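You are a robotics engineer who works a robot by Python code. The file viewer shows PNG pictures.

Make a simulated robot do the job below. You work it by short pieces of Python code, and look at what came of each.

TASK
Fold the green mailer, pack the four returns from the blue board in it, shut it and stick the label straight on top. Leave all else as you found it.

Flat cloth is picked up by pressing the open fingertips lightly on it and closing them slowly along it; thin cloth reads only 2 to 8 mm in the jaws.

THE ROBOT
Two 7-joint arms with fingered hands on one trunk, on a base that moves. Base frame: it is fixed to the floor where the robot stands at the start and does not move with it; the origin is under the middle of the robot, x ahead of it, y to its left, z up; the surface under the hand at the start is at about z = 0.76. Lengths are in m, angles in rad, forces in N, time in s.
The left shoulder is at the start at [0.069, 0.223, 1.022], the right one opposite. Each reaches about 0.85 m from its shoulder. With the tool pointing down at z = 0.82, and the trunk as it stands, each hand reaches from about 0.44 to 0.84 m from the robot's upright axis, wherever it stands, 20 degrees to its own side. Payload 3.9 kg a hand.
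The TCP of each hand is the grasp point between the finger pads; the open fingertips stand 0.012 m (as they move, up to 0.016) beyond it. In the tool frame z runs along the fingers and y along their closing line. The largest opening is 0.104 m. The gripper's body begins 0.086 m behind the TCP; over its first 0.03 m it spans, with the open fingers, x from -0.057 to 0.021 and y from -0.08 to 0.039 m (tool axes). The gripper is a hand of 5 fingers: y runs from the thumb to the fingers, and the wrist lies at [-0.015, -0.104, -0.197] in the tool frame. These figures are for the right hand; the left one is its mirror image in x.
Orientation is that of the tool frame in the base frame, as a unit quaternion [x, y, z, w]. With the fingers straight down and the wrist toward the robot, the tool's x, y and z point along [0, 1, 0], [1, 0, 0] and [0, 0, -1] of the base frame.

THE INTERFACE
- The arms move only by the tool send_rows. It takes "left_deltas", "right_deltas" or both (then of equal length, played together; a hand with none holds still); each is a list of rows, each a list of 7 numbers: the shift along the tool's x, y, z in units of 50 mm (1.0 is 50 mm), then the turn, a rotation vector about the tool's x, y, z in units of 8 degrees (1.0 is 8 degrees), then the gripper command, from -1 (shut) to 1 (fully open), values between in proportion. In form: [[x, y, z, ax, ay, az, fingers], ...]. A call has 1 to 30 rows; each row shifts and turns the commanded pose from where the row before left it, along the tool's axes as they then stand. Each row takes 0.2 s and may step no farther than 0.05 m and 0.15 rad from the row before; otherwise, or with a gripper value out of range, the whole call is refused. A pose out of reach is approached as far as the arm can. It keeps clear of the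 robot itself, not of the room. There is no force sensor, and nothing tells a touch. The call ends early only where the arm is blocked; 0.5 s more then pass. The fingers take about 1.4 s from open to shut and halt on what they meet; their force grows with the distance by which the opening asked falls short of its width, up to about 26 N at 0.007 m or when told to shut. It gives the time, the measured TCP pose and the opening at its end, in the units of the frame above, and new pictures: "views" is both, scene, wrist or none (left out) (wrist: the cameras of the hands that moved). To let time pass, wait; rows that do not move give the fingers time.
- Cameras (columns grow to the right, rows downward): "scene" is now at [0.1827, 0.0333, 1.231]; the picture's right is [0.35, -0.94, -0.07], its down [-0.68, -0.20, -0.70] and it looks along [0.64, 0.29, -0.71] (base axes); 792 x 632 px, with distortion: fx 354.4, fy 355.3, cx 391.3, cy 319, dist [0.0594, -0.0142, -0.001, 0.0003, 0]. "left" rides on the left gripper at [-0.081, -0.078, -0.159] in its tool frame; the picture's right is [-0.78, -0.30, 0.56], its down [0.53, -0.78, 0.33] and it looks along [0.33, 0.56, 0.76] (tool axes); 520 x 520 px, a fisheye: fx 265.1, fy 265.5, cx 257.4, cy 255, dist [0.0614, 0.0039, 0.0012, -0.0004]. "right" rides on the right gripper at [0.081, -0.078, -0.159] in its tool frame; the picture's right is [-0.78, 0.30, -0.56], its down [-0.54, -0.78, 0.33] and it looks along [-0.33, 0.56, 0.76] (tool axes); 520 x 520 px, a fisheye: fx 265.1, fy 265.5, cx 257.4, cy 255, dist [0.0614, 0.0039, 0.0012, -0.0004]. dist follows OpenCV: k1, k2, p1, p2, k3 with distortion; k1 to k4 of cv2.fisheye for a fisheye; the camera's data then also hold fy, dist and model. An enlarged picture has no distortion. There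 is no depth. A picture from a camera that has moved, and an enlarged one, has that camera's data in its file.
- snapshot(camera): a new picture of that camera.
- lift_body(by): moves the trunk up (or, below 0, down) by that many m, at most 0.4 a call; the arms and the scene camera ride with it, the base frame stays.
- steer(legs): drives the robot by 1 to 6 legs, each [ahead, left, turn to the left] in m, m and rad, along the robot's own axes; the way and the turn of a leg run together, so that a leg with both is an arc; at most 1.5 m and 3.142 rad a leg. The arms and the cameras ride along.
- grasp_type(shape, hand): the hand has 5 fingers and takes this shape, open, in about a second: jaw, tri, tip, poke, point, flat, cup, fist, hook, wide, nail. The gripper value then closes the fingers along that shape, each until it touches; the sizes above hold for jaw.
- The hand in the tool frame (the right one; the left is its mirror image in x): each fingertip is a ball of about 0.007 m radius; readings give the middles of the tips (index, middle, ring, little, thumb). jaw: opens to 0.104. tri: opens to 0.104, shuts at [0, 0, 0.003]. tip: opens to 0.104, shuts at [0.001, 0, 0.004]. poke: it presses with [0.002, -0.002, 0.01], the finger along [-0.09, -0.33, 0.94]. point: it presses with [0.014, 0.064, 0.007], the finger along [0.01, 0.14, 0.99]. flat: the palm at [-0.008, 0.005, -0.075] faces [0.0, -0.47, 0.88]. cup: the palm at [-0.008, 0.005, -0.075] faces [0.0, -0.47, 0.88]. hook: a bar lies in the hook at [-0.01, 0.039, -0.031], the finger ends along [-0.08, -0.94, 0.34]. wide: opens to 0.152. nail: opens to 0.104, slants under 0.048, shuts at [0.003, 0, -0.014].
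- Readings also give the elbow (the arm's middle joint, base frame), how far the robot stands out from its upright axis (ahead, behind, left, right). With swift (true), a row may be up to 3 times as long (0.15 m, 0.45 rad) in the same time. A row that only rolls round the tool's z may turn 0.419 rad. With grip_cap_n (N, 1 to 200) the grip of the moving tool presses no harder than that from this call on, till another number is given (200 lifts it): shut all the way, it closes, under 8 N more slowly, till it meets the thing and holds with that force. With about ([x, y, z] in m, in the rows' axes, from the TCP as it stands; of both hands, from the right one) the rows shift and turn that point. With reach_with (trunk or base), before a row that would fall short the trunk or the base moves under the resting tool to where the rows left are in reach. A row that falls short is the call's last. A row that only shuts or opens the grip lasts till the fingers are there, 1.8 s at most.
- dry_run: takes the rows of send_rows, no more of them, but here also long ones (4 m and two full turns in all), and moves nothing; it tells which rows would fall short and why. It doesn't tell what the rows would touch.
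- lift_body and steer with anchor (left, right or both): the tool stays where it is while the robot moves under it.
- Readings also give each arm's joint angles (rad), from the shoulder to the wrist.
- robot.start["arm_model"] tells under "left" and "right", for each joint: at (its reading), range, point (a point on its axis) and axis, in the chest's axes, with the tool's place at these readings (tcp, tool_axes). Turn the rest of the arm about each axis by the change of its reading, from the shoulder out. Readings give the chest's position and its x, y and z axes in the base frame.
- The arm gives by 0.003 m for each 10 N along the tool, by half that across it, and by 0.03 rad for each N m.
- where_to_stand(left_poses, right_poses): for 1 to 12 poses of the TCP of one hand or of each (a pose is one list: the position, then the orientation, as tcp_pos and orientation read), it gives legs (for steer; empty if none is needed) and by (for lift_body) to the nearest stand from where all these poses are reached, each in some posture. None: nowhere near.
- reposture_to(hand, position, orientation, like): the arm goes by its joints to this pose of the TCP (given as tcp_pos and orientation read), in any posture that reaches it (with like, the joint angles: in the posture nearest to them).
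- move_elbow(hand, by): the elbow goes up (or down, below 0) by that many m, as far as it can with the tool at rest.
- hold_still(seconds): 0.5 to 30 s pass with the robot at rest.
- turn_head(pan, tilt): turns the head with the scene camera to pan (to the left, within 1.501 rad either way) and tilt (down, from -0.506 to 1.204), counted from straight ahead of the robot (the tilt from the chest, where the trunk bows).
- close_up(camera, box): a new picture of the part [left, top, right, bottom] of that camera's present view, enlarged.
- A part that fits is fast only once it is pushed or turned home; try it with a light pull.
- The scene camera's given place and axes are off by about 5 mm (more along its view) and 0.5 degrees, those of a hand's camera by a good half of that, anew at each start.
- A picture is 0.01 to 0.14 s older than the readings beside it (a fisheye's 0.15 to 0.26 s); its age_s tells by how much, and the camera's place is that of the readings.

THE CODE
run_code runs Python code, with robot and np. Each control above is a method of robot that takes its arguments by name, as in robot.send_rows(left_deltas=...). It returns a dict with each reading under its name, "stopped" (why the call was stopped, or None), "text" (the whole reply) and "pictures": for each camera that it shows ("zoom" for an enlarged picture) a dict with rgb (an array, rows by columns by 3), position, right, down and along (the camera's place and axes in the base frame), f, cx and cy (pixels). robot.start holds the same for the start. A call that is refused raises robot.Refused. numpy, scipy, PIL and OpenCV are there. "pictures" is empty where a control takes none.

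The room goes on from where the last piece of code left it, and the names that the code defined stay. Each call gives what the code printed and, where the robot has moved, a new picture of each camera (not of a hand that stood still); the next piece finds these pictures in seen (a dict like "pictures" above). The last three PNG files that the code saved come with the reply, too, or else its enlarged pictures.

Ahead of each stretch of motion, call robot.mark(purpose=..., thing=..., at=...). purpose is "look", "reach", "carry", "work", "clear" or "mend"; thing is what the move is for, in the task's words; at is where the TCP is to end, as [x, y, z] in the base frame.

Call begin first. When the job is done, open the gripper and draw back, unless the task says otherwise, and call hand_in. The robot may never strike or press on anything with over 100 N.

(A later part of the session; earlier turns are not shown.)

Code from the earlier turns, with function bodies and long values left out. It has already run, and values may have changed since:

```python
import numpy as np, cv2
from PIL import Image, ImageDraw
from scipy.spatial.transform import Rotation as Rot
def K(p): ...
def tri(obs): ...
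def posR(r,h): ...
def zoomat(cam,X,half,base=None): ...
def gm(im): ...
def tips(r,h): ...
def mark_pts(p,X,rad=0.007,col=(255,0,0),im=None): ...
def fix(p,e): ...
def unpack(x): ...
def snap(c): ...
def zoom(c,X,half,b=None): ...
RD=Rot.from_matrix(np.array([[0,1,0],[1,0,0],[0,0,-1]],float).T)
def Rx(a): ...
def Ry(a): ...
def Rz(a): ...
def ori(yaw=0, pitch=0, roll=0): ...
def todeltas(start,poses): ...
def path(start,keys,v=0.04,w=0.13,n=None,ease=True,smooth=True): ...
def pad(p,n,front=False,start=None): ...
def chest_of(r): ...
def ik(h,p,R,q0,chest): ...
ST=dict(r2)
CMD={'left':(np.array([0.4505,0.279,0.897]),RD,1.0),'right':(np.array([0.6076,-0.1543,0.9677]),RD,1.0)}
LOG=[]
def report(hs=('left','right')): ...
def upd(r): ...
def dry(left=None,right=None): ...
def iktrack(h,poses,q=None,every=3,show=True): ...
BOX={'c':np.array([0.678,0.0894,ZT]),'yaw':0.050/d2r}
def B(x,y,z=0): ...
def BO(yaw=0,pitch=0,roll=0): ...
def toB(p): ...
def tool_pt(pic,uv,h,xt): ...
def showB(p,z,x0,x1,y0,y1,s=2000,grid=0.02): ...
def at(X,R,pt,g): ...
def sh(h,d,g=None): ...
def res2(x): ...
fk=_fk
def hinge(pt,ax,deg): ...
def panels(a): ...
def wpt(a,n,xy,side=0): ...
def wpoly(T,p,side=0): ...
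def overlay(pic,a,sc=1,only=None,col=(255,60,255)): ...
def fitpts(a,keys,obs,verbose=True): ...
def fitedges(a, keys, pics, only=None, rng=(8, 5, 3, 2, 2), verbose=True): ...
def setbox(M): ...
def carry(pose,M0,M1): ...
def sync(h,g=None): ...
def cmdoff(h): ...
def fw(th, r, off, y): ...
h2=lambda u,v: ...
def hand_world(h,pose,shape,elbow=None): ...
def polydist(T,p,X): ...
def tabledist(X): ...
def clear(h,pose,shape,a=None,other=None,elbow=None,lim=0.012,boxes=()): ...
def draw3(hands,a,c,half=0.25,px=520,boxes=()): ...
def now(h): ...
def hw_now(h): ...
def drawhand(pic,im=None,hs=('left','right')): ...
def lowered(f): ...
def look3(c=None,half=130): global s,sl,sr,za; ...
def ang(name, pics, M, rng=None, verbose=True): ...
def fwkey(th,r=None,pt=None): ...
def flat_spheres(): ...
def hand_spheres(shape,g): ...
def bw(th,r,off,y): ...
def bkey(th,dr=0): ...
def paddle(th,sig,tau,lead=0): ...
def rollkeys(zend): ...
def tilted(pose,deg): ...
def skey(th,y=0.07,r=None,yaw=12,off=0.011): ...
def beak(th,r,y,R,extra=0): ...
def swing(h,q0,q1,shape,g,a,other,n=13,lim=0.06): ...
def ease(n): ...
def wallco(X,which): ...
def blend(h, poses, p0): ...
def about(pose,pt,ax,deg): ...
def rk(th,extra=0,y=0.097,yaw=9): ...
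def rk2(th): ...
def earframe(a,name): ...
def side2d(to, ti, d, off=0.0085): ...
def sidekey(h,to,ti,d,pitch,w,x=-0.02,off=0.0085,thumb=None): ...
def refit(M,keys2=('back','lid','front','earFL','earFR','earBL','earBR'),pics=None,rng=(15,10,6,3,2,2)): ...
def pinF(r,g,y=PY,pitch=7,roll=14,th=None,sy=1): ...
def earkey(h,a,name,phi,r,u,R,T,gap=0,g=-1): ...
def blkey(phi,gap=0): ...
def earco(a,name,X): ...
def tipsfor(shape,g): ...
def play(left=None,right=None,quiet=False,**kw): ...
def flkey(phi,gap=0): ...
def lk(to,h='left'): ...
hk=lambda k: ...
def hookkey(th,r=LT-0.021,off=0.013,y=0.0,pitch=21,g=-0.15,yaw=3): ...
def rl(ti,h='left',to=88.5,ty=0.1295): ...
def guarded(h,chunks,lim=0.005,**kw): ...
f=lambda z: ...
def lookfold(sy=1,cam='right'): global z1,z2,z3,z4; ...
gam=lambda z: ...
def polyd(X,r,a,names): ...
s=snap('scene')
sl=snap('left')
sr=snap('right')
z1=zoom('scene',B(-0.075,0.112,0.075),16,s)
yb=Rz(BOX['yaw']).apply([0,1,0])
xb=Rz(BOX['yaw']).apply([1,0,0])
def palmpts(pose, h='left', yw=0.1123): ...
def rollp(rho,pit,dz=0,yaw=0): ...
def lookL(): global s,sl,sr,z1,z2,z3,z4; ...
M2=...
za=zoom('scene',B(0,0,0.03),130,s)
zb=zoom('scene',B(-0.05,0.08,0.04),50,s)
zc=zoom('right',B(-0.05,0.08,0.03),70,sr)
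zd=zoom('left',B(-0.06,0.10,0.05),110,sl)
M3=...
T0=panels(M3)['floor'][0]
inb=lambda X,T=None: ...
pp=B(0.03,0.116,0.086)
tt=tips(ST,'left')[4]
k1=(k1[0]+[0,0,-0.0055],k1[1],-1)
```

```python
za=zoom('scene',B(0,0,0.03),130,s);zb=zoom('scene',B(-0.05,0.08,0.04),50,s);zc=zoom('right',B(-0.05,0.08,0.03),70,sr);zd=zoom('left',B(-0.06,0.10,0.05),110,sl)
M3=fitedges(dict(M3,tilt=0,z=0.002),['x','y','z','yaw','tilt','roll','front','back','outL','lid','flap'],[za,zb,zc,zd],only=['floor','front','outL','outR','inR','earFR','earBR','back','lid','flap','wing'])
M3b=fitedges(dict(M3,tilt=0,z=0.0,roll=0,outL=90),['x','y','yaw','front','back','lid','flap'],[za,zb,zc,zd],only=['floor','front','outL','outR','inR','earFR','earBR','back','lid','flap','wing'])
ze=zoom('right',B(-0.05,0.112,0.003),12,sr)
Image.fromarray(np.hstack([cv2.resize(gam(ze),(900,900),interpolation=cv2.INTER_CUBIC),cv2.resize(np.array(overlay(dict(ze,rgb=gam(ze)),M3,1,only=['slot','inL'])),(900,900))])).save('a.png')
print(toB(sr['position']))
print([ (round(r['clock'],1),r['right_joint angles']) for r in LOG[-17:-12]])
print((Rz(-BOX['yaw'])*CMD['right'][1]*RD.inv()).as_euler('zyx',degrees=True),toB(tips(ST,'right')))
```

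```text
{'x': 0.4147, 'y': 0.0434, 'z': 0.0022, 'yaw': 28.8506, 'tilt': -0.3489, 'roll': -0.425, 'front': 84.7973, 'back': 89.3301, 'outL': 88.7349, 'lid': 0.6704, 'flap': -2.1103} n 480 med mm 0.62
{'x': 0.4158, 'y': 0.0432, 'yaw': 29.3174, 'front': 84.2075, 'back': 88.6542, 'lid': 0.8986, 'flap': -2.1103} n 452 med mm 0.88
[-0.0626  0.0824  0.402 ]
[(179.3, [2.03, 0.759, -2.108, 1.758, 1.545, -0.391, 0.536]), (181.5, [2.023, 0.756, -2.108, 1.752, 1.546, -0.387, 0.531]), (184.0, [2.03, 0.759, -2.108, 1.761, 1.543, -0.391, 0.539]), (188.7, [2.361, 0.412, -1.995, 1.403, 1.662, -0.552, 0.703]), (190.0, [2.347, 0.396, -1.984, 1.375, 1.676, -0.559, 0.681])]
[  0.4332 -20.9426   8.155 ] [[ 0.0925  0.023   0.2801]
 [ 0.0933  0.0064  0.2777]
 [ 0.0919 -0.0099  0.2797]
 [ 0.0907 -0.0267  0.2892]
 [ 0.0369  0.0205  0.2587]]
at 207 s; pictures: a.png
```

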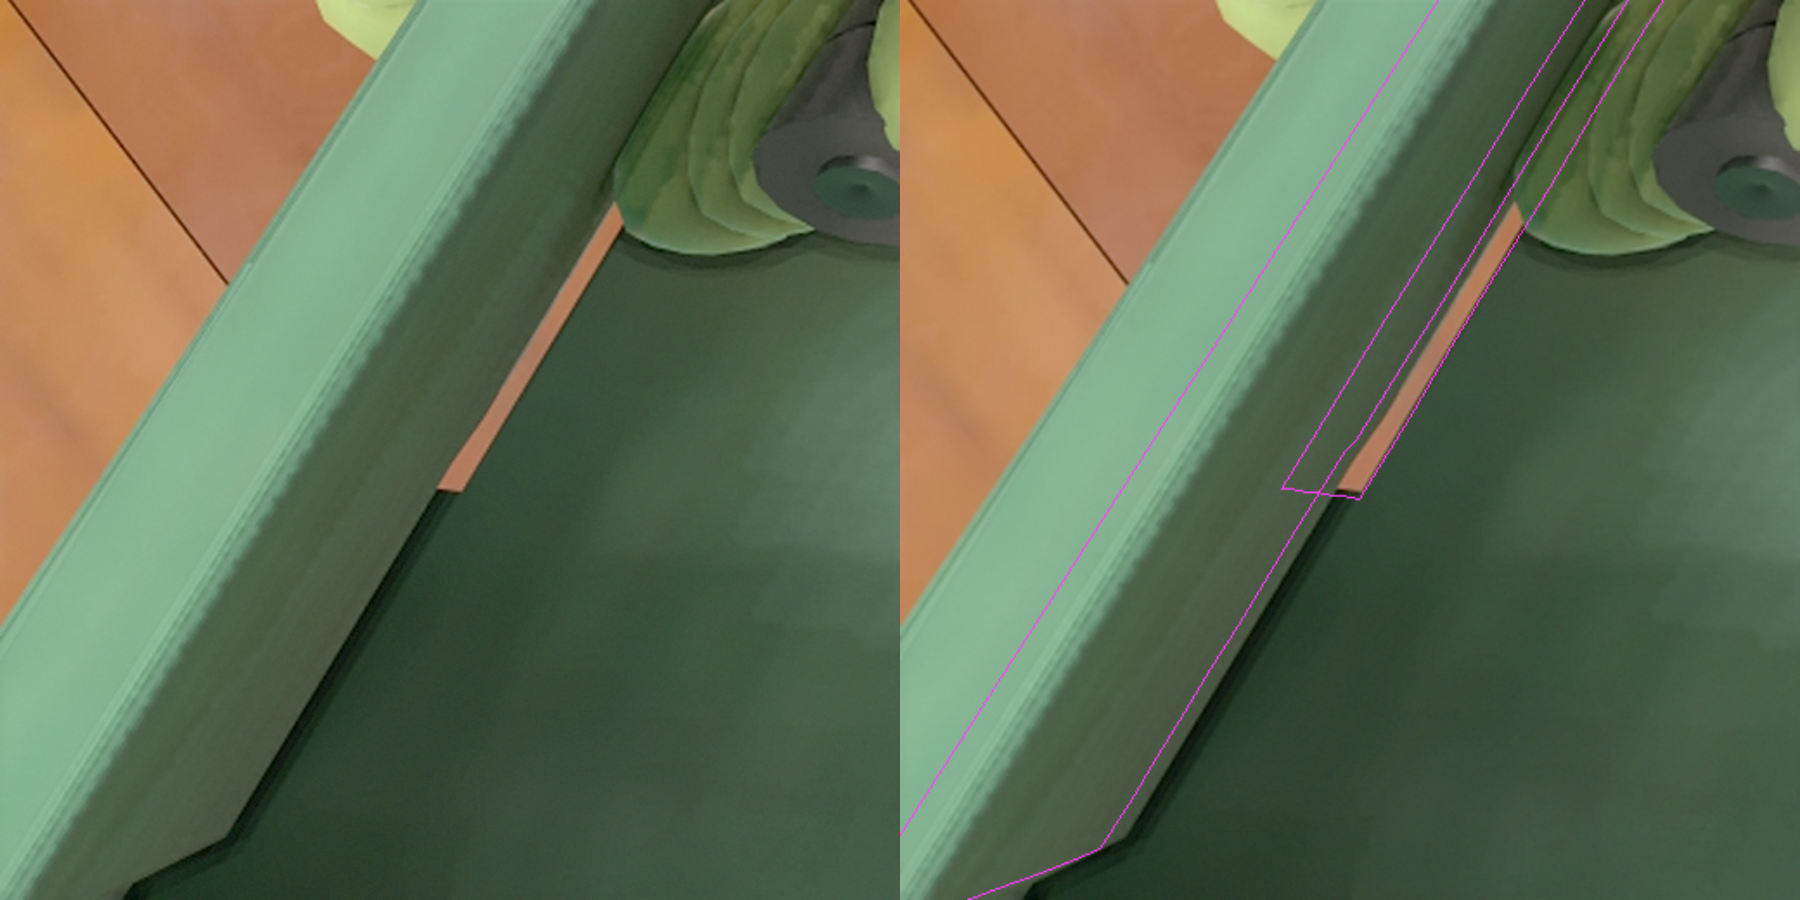

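```python
M=dict(M3,tilt=0,roll=0,z=0.001,outL=90,spL=60,x=0.4150,y=0.0433,yaw=29.0,front=84.5,back=89);setbox(M)
yb=Rz(BOX['yaw']).apply([0,1,0]);xb=Rz(BOX['yaw']).apply([1,0,0])
oth=hand_world('left',(*posR(ST,'left'),-0.8),'jaw',ST['left_elbow'])
ch=chest_of(ST)
for psi,pit,rol in[(0,50,0),(10,50,0),(20,50,0),(10,45,10),(10,55,10),(20,55,15),(0,45,15),(0,55,20),(10,60,25)]:
    R=BO(psi,pit,rol);k=beak(84.5,0.064,0.095,R)
    ps=path(CMD['right'],[sh('right',[0,0,0.035]),(B(-0.06,0.0,0.29),BO(0,28,10),-0.5),(B(-0.13,0.06,0.12),R,-1),k])
    qs=iktrack('right',ps,show=False);q=qs[-1];pp_,RR,J=fk('right',q,ch)
    X,r,n=hand_world('right',k,'jaw');d=polydist(*panels(M)['front'],X)-r
    print((psi,pit,rol),q.round(2),'e %.3f'%np.linalg.norm(pp_-k[0]),'maxJ4 %.2f'%max(x[3] for x in qs),'minJ6 %.2f'%min(abs(x[5]) for x in qs),clear('right',k,'jaw',M,other=oth,elbow=J[3],lim=0.01),toB(X[d.argmin()]).round(3))
```

```text
(0, 50, 0) [ 1.51  0.71 -1.88  2.25 -0.52 -1.12  1.81] e 0.000 maxJ4 2.42 minJ6 0.54 front:m3 -0,i3 0,r3 2 | earFL:i3 8 [-0.093  0.084  0.078]
(10, 50, 0) [ 1.39  0.83 -1.72  2.21 -0.58 -0.76  1.77] e 0.000 maxJ4 2.36 minJ6 0.54 front:r3 0,m3 0,i3 4 | earFL:i3 10 [-0.092  0.069  0.072]
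(20, 50, 0) [ 1.15  0.9  -1.39  2.15 -0.5  -0.37  1.6 ] e 0.000 maxJ4 2.29 minJ6 0.32 front:r3 0,l3 2,m3 3 [-0.092  0.07   0.072]
(10, 45, 10) [ 1.41  0.85 -1.67  2.21 -0.38 -0.68  1.81] e 0.000 maxJ4 2.34 minJ6 0.54 front:m3 -1,r3 -1,m2 1 [-0.092  0.082  0.08 ]
(10, 55, 10) [ 1.25  0.84 -1.62  2.17 -0.77 -0.72  2.02] e 0.000 maxJ4 2.35 minJ6 0.54 front:r3 0,m3 0,i3 3 [-0.091  0.068  0.067]
(20, 55, 15) [ 0.85  0.84 -1.1   2.09 -0.58 -0.24  1.78] e 0.000 maxJ4 2.28 minJ6 0.22 front:r3 0,r2 1,l3 2 [-0.091  0.069  0.065]
(0, 45, 15) [ 1.5   0.77 -1.8   2.25 -0.39 -0.99  1.98] e 0.000 maxJ4 2.40 minJ6 0.54 front:m3 -1,i3 -1,m2 -0 | earFL:i3 9 [-0.092  0.08   0.079]
(0, 55, 20) [ 1.33  0.75 -1.76  2.2  -0.71 -1.06  2.15] e 0.000 maxJ4 2.40 minJ6 0.54 front:i3 0,m3 1,m2 3 [-0.092  0.099  0.071]
(10, 60, 25) [ 1.12  0.83 -1.54  2.13 -0.94 -0.75  2.35] e 0.000 maxJ4 2.35 minJ6 0.54 front:m3 0,r3 1,m2 2 [-0.091  0.083  0.064]
at 207 s; pictures: none, as the robot has not moved
```

```python
RP=BO(0,60,20);kp=beak(84.5,0.060,0.099,RP,extra=-0.004)
k_up=sh('right',xb*0.003+[0,0,0.034])
ps=path(CMD['right'],[k_up,(B(-0.03,0.012,0.305),BO(0,26,10),-0.35),(B(-0.115,0.045,0.19),BO(0,45,16),-0.9),(kp[0]-xb*0.018+[0,0,0.018],RP,-1),kp],v=[0.015,0.04,0.045,0.04,0.015])
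qs=iktrack('right',ps,show=False)
for i,(p,q) in enumerate(zip(ps,qs)):
    J=fk('right',q,ch)[2];print(i,toB(p[0]).round(3),q.round(2),clear('right',p,'jaw',M,other=oth,elbow=J[3],lim=0.012))
dry(right=ps)
```

```text
0 [0.062 0.015 0.282] [ 2.32  0.38 -1.96  1.32  1.71 -0.58  0.63] flap:l3 -5,r3 -0,i3 0
1 [0.063 0.015 0.299] [ 2.33  0.37 -1.93  1.29  1.75 -0.62  0.58] flap:m3 3,r3 3,i3 4
2 [0.063 0.015 0.306] [ 2.34  0.36 -1.92  1.27  1.77 -0.64  0.57] flap:m3 8,r3 9,i3 10
3 [0.039 0.012 0.306] [ 2.38  0.45 -1.96  1.42  1.68 -0.58  0.68] flap:m3 12
4 [-0.008  0.009  0.305] [ 2.46  0.59 -1.99  1.65  1.54 -0.55  0.86] 
5 [-0.041  0.015  0.302] [ 2.47  0.7  -1.98  1.83  1.31 -0.55  1.09] 
6 [-0.069  0.025  0.277] [ 2.34  0.83 -1.87  2.04  0.91 -0.63  1.39] 
7 [-0.094  0.035  0.237] [ 2.13  0.93 -1.78  2.23  0.52 -0.72  1.64] 
8 [-0.112  0.044  0.197] [ 1.9   0.98 -1.73  2.35  0.14 -0.81  1.82] 
9 [-0.122  0.054  0.162] [ 1.7   0.97 -1.73  2.39 -0.18 -0.9   1.95] 
10 [-0.124  0.074  0.124] [ 1.51  0.9  -1.75  2.38 -0.48 -1.02  2.05] 
11 [-0.122  0.092  0.092] [ 1.36  0.81 -1.78  2.31 -0.72 -1.12  2.12] 
12 [-0.118  0.1    0.074] [ 1.29  0.76 -1.8   2.25 -0.84 -1.17  2.17] 
13 [-0.109  0.1    0.063] [ 1.28  0.73 -1.8   2.2  -0.86 -1.15  2.2 ] front:i3 10,m3 11
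14 [-0.102  0.098  0.061] [ 1.27  0.72 -1.79  2.17 -0.86 -1.14  2.21] front:i3 4,m3 5,m2 7 | earFL:i3 10
every row is in reach
right fingertips at the last pose, as now bent (base frame): [[0.295, 0.086, 0.845], [0.303, 0.073, 0.839], [0.307, 0.057, 0.836], [0.308, 0.038, 0.839], [0.262, 0.082, 0.795]]
at 207 s; pictures: scene
```

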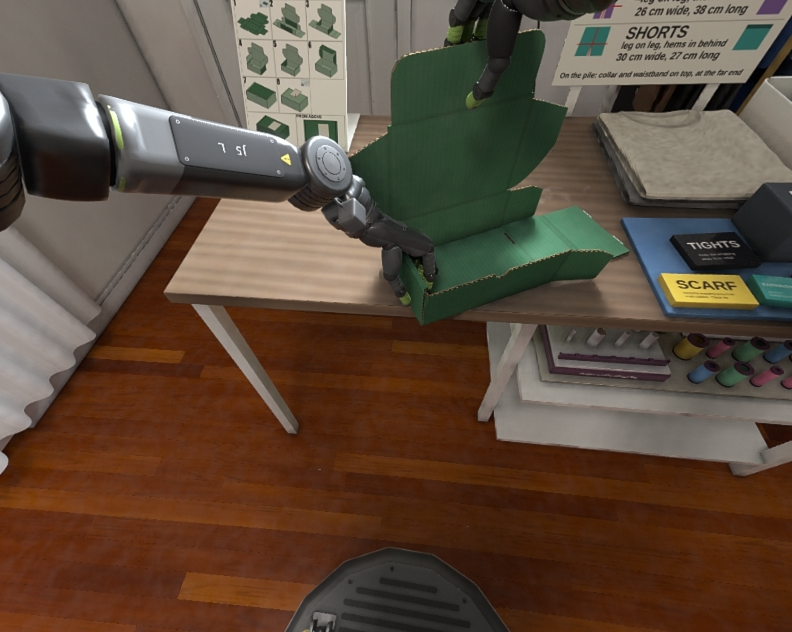

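```python
pa,Ra=posR(ST,'left');c=CMD['left']
kL=(pa+(c[0]-pa)*0.15,Rot.from_rotvec((c[1]*Ra.inv()).as_rotvec()*0.15)*Ra,-1)
robot.mark(purpose='work',thing='left wall of the mailer',at=[float(v) for v in kL[0]])
play(left=path(c,[kL],v=0.005),grip_cap_n=200)
robot.mark(purpose='reach',thing='front wall of the mailer',at=[float(v) for v in kp[0]])
play(right=ps)
report(['left'])
s=snap('scene');sl=snap('left');sr=snap('right')
za=zoom('scene',B(0,0,0.08),150,s)
M4=fitedges(M,['x','y','yaw','front','back','lid'],[za,sl,sr],only=['floor','front','outL','outR','inR','earFR','earBR','back','lid','flap','wing'])
Image.fromarray(gam(zoom('scene',B(-0.07,0.10,0.06),36,s))).resize((1188,948),Image.BICUBIC).save('a.png')
Image.fromarray(gam(zoom('right',B(-0.075,0.113,0.07),50,sr))).resize((900,900)).save('b.png')
Image.fromarray(gam(zoom('left',B(-0.075,0.11,0.07),60,sl))).resize((900,900)).save('c.png')
print(toB(tips(ST,'right')),wallco(tips(ST,'right'),'f'))
```

```text
left pos [0.3315 0.1271 0.7807] err mm [ 0.8 -0.7  1.6] rot err deg [ 0.5 -0.6 -0.5] w 0.0059 jaw q [2.07, 0.401, -2.281, 1.374, -0.36, 0.688, 2.402] elbow [0.1474, 0.4269, 1.1003]
clock 207.8
right pos [0.2786 0.0797 0.8214] err mm [ 0.8 -0.   0.2] rot err deg [-0.1 -0.2  0.1] w 0.0001 jaw q [1.347, 0.721, -1.859, 2.197, -0.852, -1.183, 2.232] elbow [0.08, -0.3351, 0.9067]
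clock 211.1
left pos [0.3312 0.1268 0.7793] err mm [ 0.5 -1.   0.2] rot err deg [ 0.3 -0.7 -0.5] w 0.0053 jaw q [2.079, 0.407, -2.279, 1.384, -0.36, 0.682, 2.405] elbow [0.1491, 0.4284, 1.0994]
{'x': 0.4171, 'y': 0.0433, 'yaw': 30.6814, 'front': 84.4711, 'back': 88.8302, 'lid': 1.8896} n 656 med mm 0.95
[[-0.0964  0.1025  0.0645]
 [-0.0988  0.0885  0.0568]
 [-0.0986  0.0722  0.0541]
 [-0.1096  0.0552  0.0573]
 [-0.1013  0.0977  0.0598]] [[ 0.066  72.4735  0.1025]
 [ 0.0596 67.9994  0.0885]
 [ 0.057  67.2242  0.0722]
 [ 0.0648 59.3372  0.0552]
 [ 0.0634 66.9881  0.0977]]
at 211 s; pictures: scene, right, a.png, b.png, c.png
```

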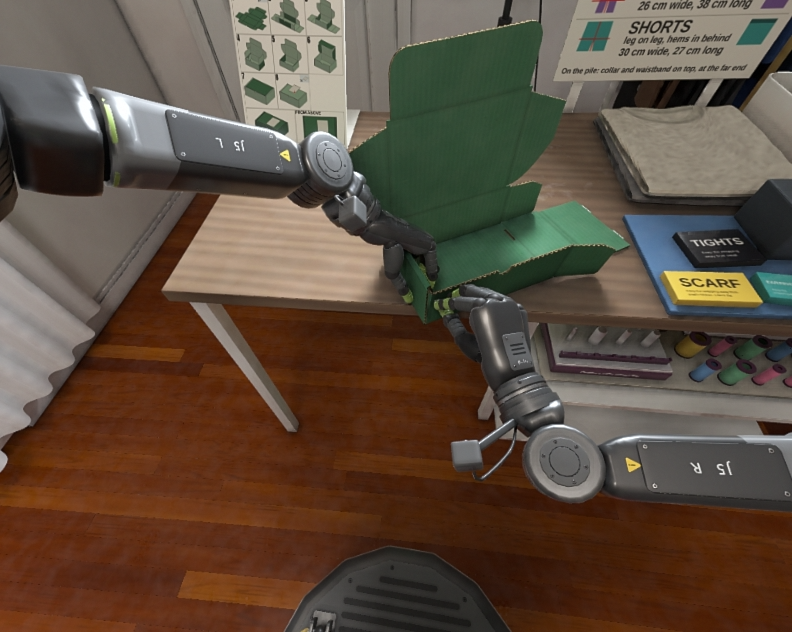

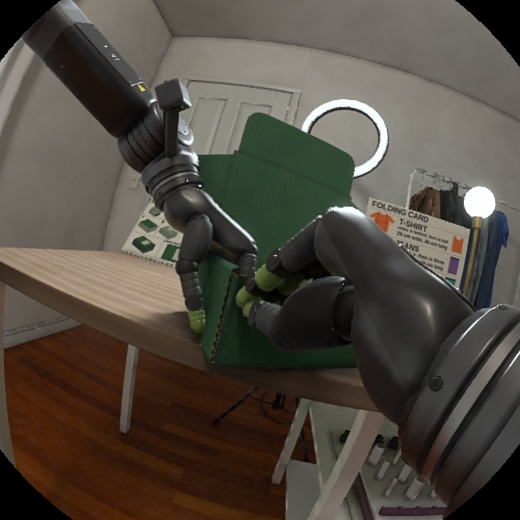

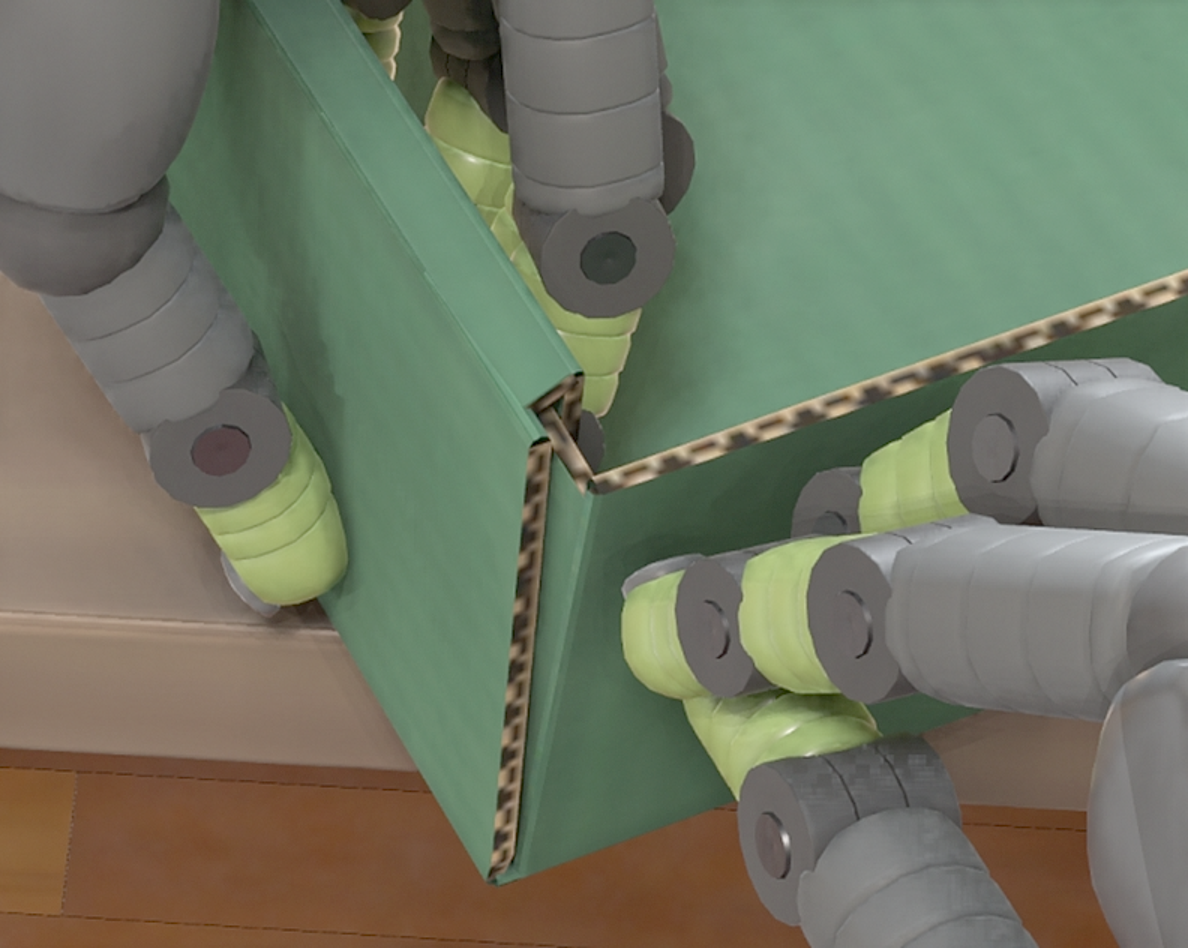

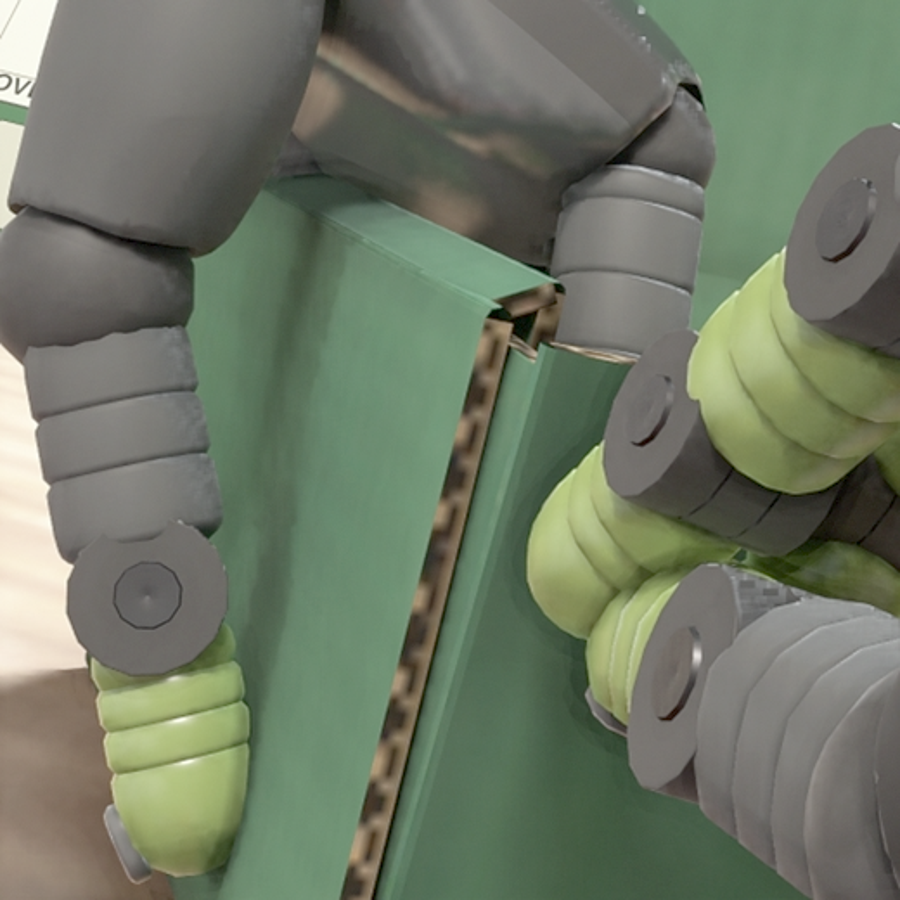

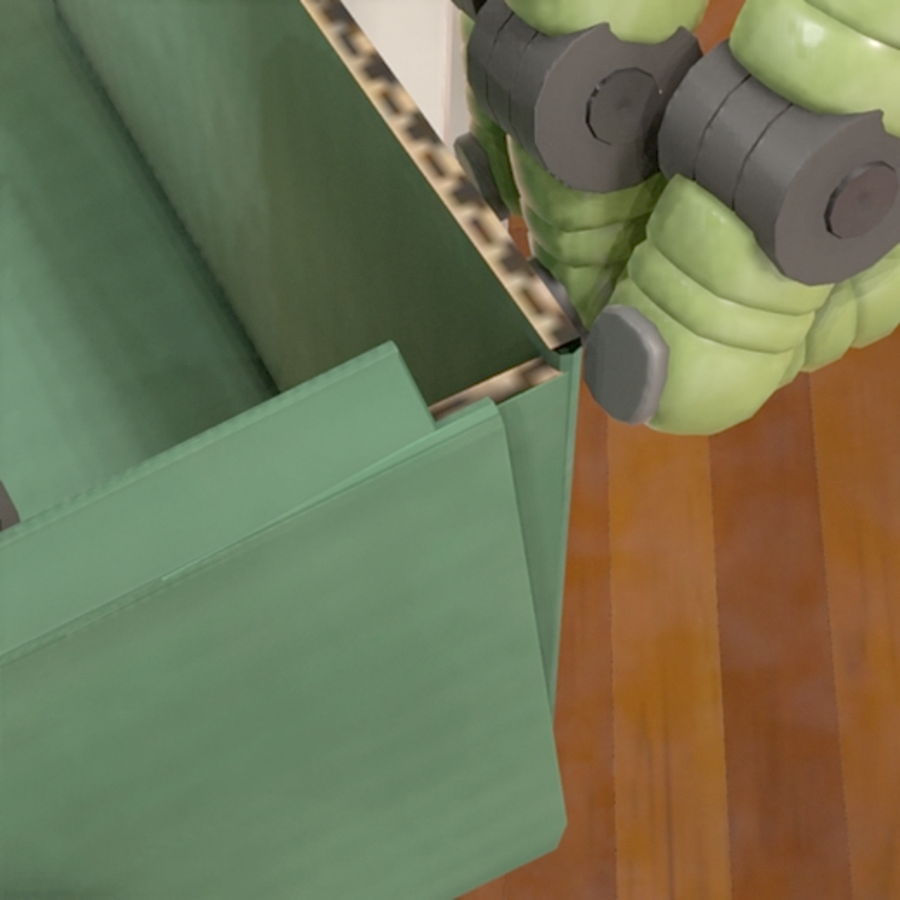

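```python
z0=zoom('right',B(-0.073,0.115,0.081),10,sr)
kq=CMD['right']
def pk(d): return (kq[0]+xb*d+[0,0,0.03*d],kq[1],-1)
robot.mark(purpose='work',thing='front wall of the mailer',at=[float(v) for v in pk(0.012)[0]])
guarded('right',[path(kq,[pk(0.011)],v=0.004)],lim=0.004)
report()
def lookP():
    global s,sl,sr,z1
    s=snap('scene');sl=snap('left');sr=snap('right')
    z1=zoom('right',B(-0.073,0.115,0.081),10,sr)
    Image.fromarray(gam(zoom('scene',B(-0.07,0.10,0.06),36,s))).resize((1188,948),Image.BICUBIC).save('a.png')
    Image.fromarray(np.hstack([cv2.resize(gam(z),(800,800),interpolation=cv2.INTER_CUBIC) for z in(z0,z1)])).save('b.png')
    Image.fromarray(gam(zoom('left',B(-0.075,0.11,0.07),60,sl))).resize((900,900)).save('c.png')
lookP()
```

```text
0 err mm (box) [-0.   0.2 -1. ] w 0.0001 cmd w 0.0000
left pos [0.3311 0.1266 0.7793] err mm [ 0.4 -1.2  0.2] rot err deg [ 0.  -0.7 -0.4] w 0.0051 jaw q [2.075, 0.407, -2.276, 1.379, -0.358, 0.686, 2.402] elbow [0.1468, 0.4282, 1.0986]
right pos [0.2873 0.0852 0.8206] err mm [-0.1  0.1 -1. ] rot err deg [-0.1 -0.1  0. ] w 0.0001 jaw q [1.351, 0.7, -1.843, 2.168, -0.831, -1.169, 2.232] elbow [0.0858, -0.3292, 0.9071]
at 212 s; pictures: scene, right, a.png, b.png, c.png
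```

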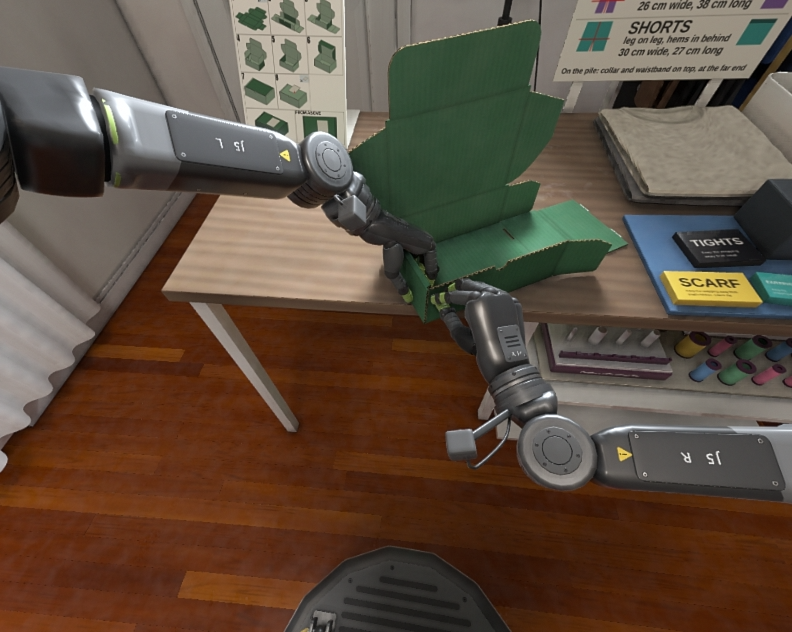

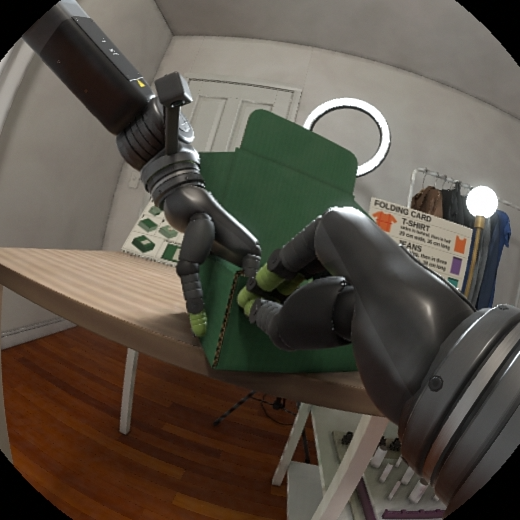

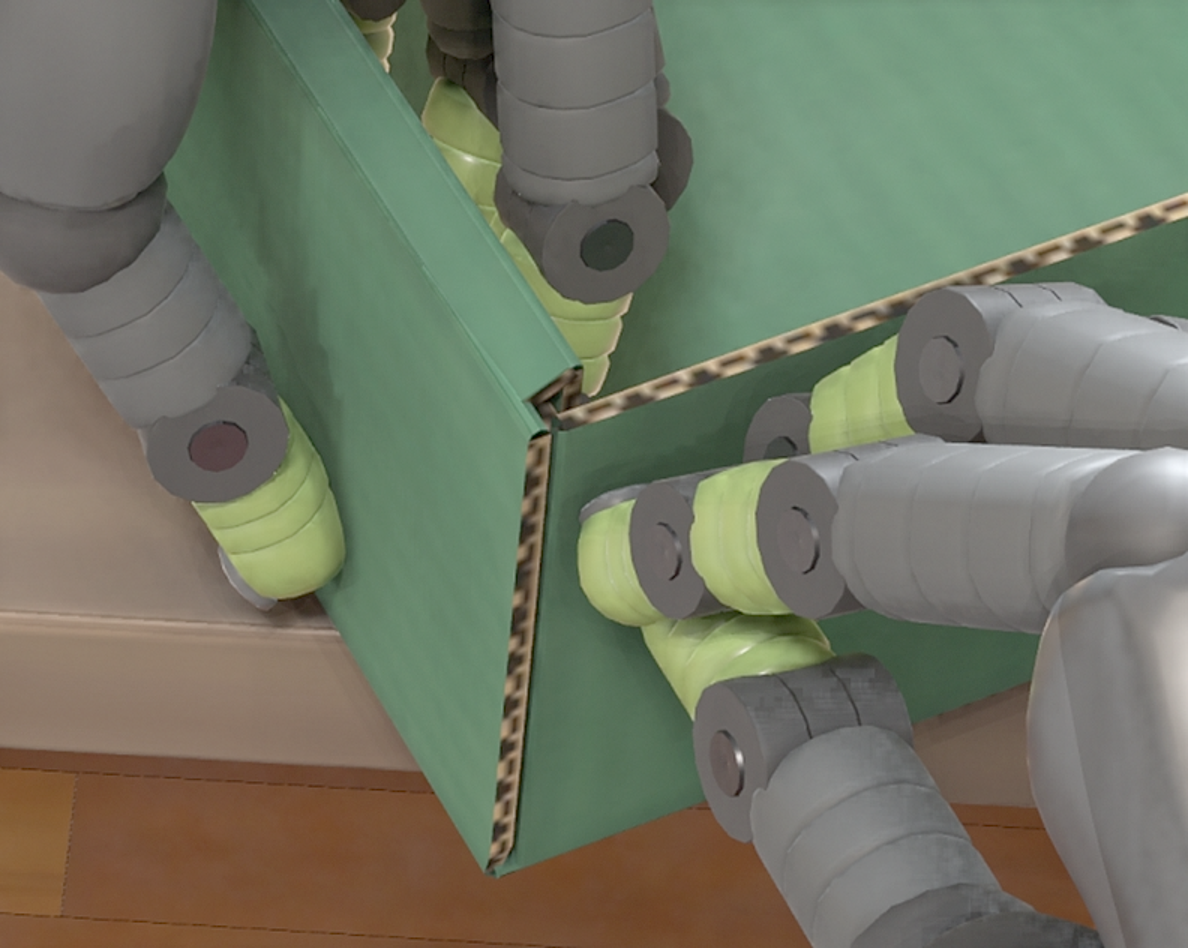

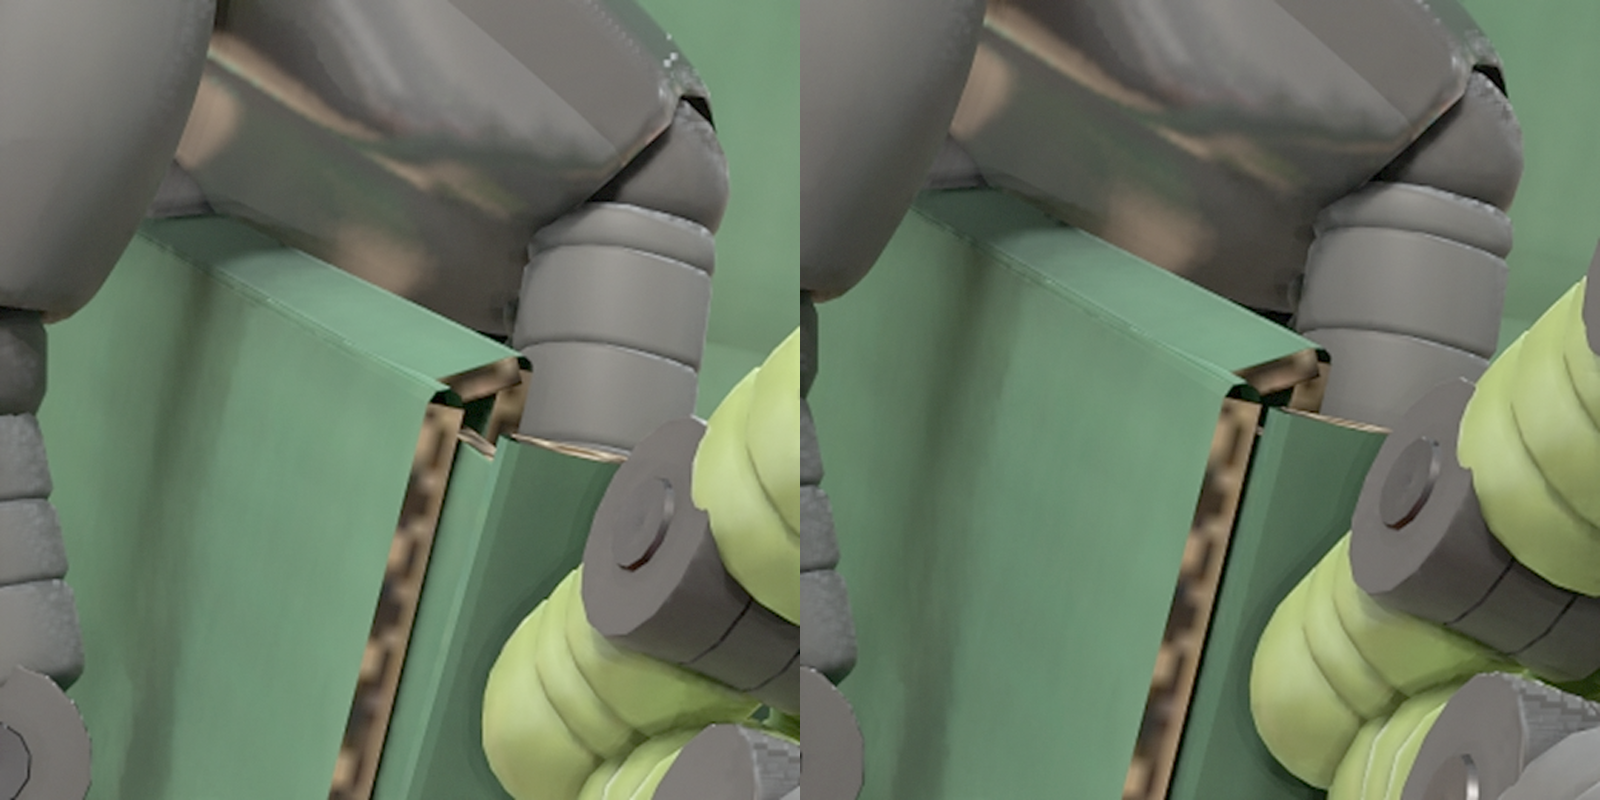

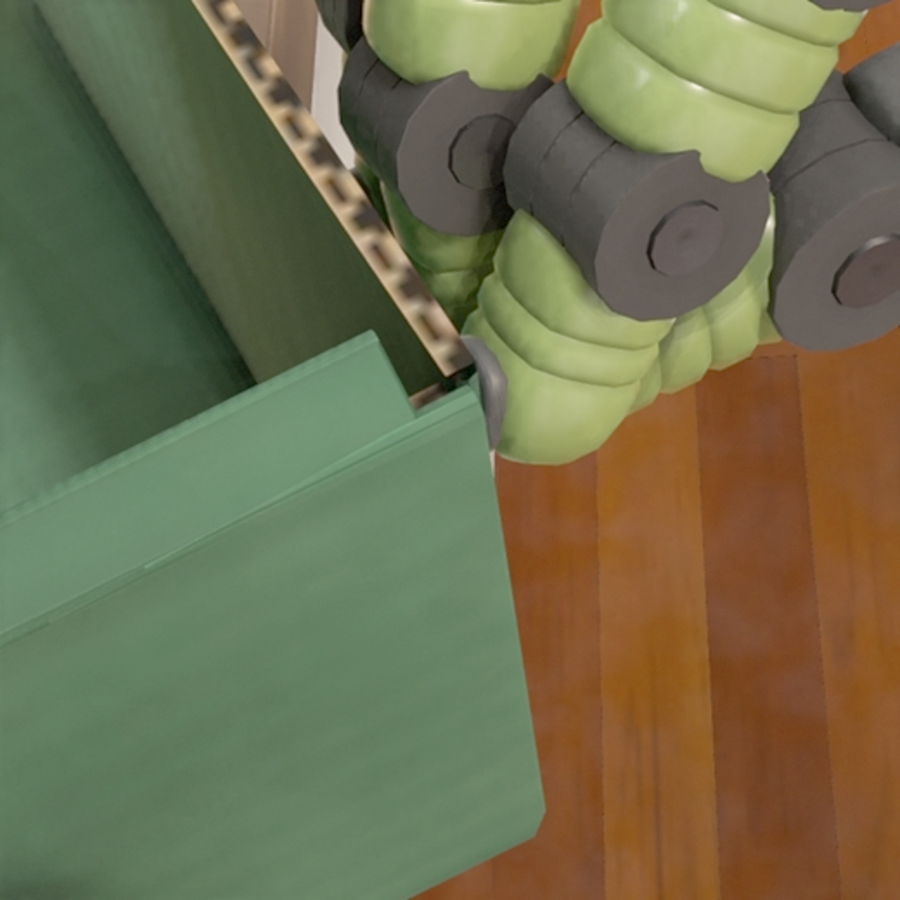

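```python
pa,Ra=posR(ST,'left');base=(pa,Ra,-1);pp=B(0.033,0.113,0.086)
def prs(dz,ro):
    k=about(base,pp,yb,ro);return (k[0]+[0,0,-dz]+yb*0.25*dz,k[1],-1)
robot.mark(purpose='work',thing='top of the left inner wall',at=[float(v) for v in prs(0.004,0)[0]])
z0=zoom('right',B(-0.073,0.115,0.081),10,sr)
guarded('left',[path(CMD['left'],[prs(0.006,2),prs(0.012,6)],v=0.003,w=0.03)],lim=0.02,grip_cap_n=6)
report();print(toB(tips(ST,'left')))
lookP()
```

```text
0 err mm (box) [ 2.9 -3.3  6.8] w 0.0045 cmd w 0.0000
left pos [0.328  0.1245 0.7814] err mm [ 4.1 -1.5  6.8] rot err deg [ 1.1 -2.8 -0.6] w 0.0045 jaw q [2.044, 0.415, -2.246, 1.344, -0.33, 0.74, 2.381] elbow [0.1495, 0.432, 1.0871]
right pos [0.2882 0.085  0.8219] err mm [ 0.8 -0.1  0.3] rot err deg [-0.1 -0.1  0. ] w 0.0001 jaw q [1.351, 0.7, -1.843, 2.162, -0.833, -1.166, 2.236] elbow [0.0858, -0.3292, 0.9071]
[[-0.0429  0.1028  0.0193]
 [-0.0287  0.1025  0.0132]
 [-0.0119  0.1014  0.0119]
 [ 0.007   0.1028  0.0161]
 [-0.0349  0.1235  0.0169]]
at 214 s; pictures: scene, left, a.png, b.png, c.png
```

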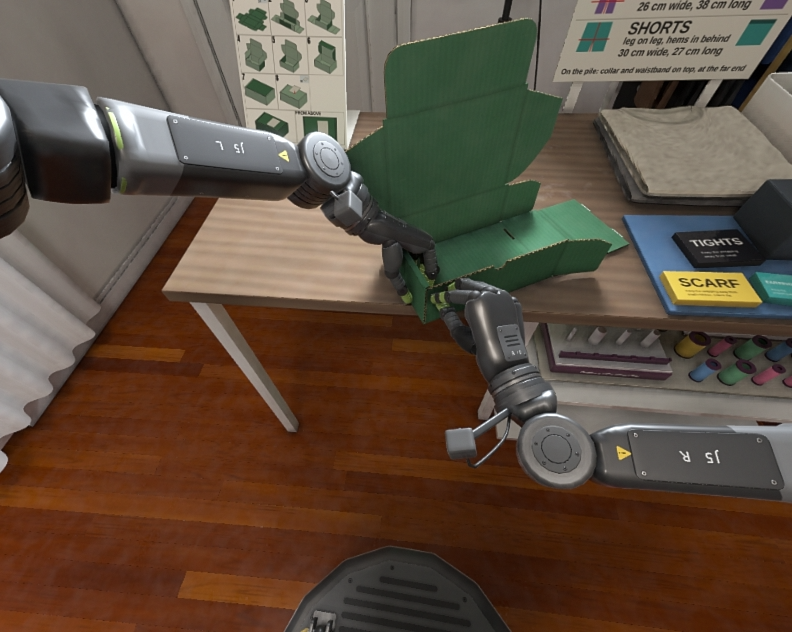

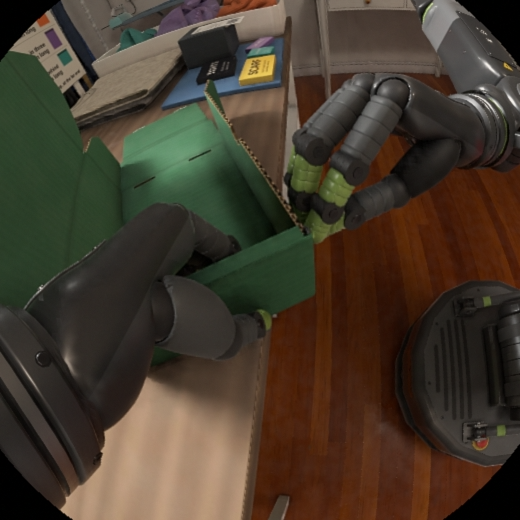

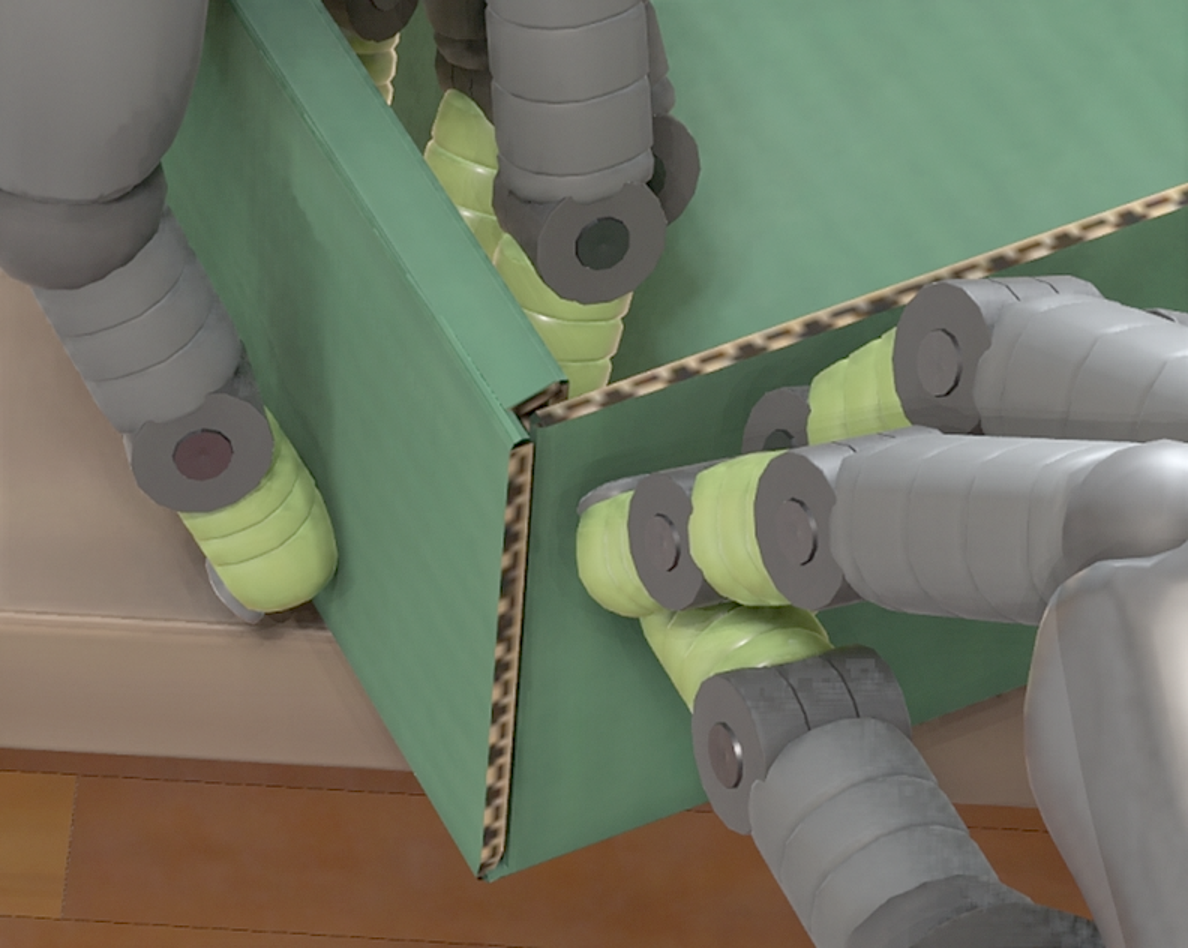

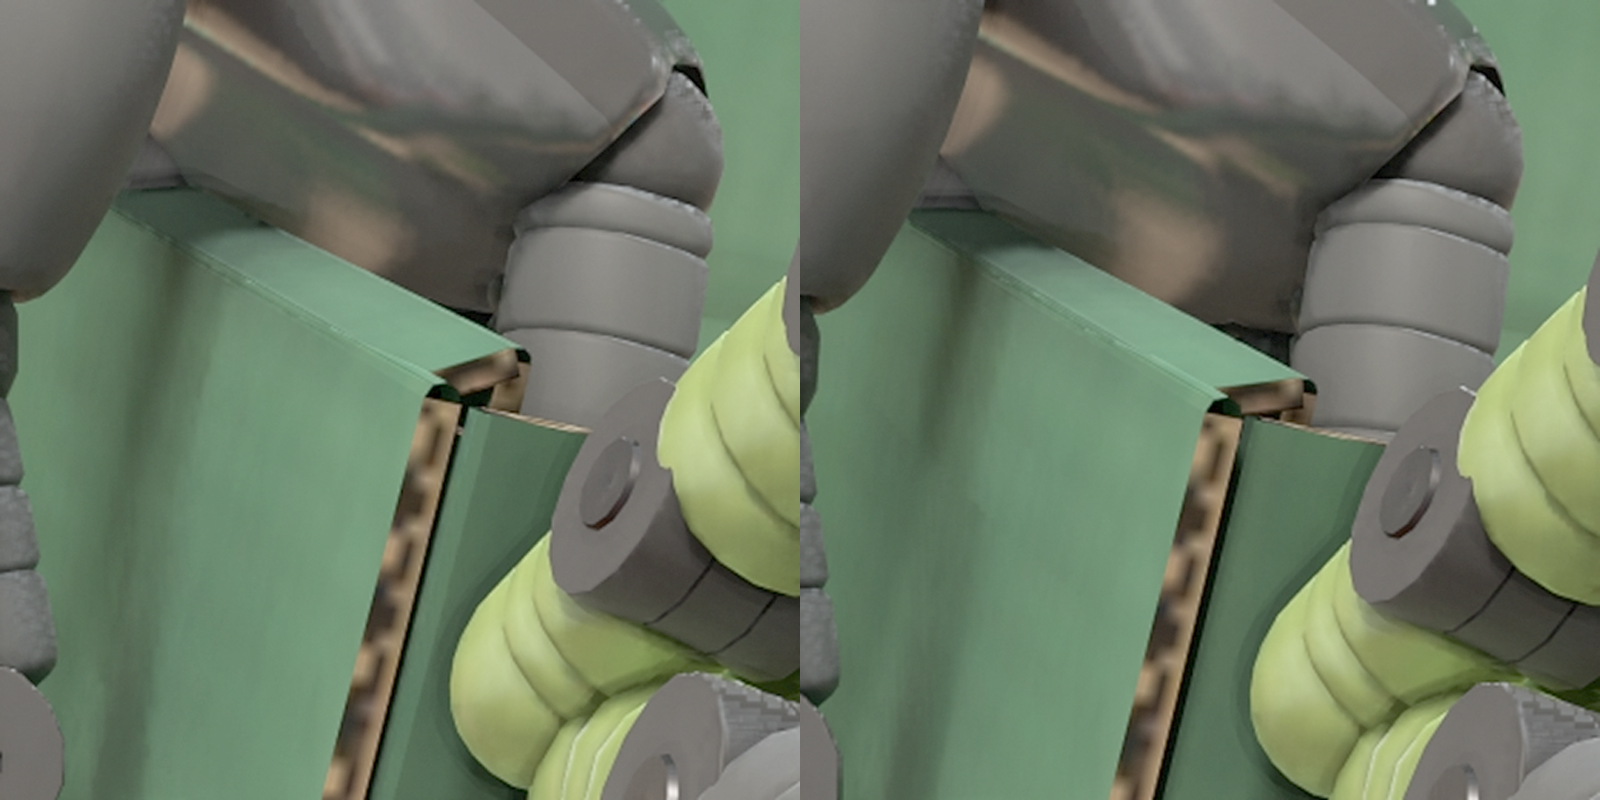

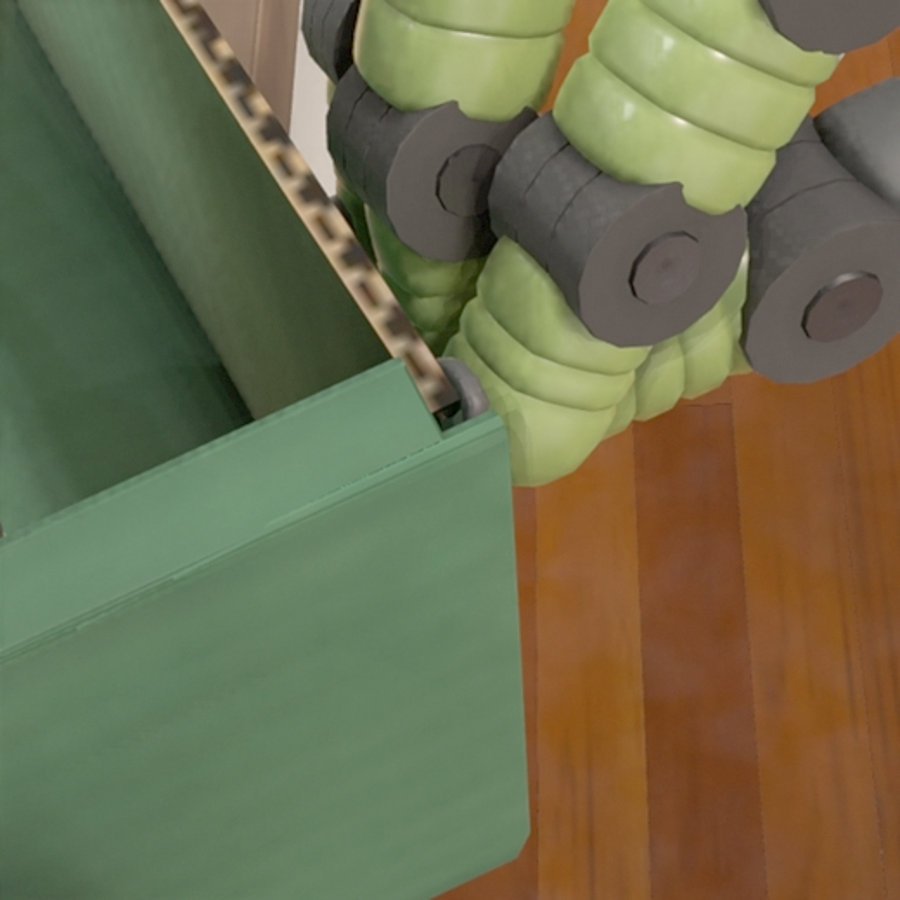

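```python
z0=z1
guarded('left',[path(CMD['left'],[prs(0.019,11)],v=0.003,w=0.03)],lim=0.02)
report();print(toB(tips(ST,'left')))
lookP()
```

```text
0 err mm (box) [ 3.4 -3.6 11.9] w 0.0046 cmd w 0.0000
left pos [0.3234 0.1237 0.786 ] err mm [ 4.7 -1.5 11.9] rot err deg [ 1.5 -3.7 -0.4] w 0.0046 jaw q [2.012, 0.417, -2.22, 1.3, -0.293, 0.806, 2.377] elbow [0.1531, 0.4315, 1.0797]
right pos [0.288  0.0847 0.8222] err mm [ 0.6 -0.4  0.6] rot err deg [-0.1 -0.2  0.1] w 0.0001 jaw q [1.351, 0.698, -1.843, 2.161, -0.833, -1.164, 2.236] elbow [0.0858, -0.3292, 0.9071]
[[-0.0475  0.1043  0.0244]
 [-0.0337  0.104   0.0173]
 [-0.0168  0.1021  0.014 ]
 [ 0.0021  0.1044  0.0177]
 [-0.0408  0.1246  0.0225]]
at 215 s; pictures: scene, left, a.png, b.png, c.png
```

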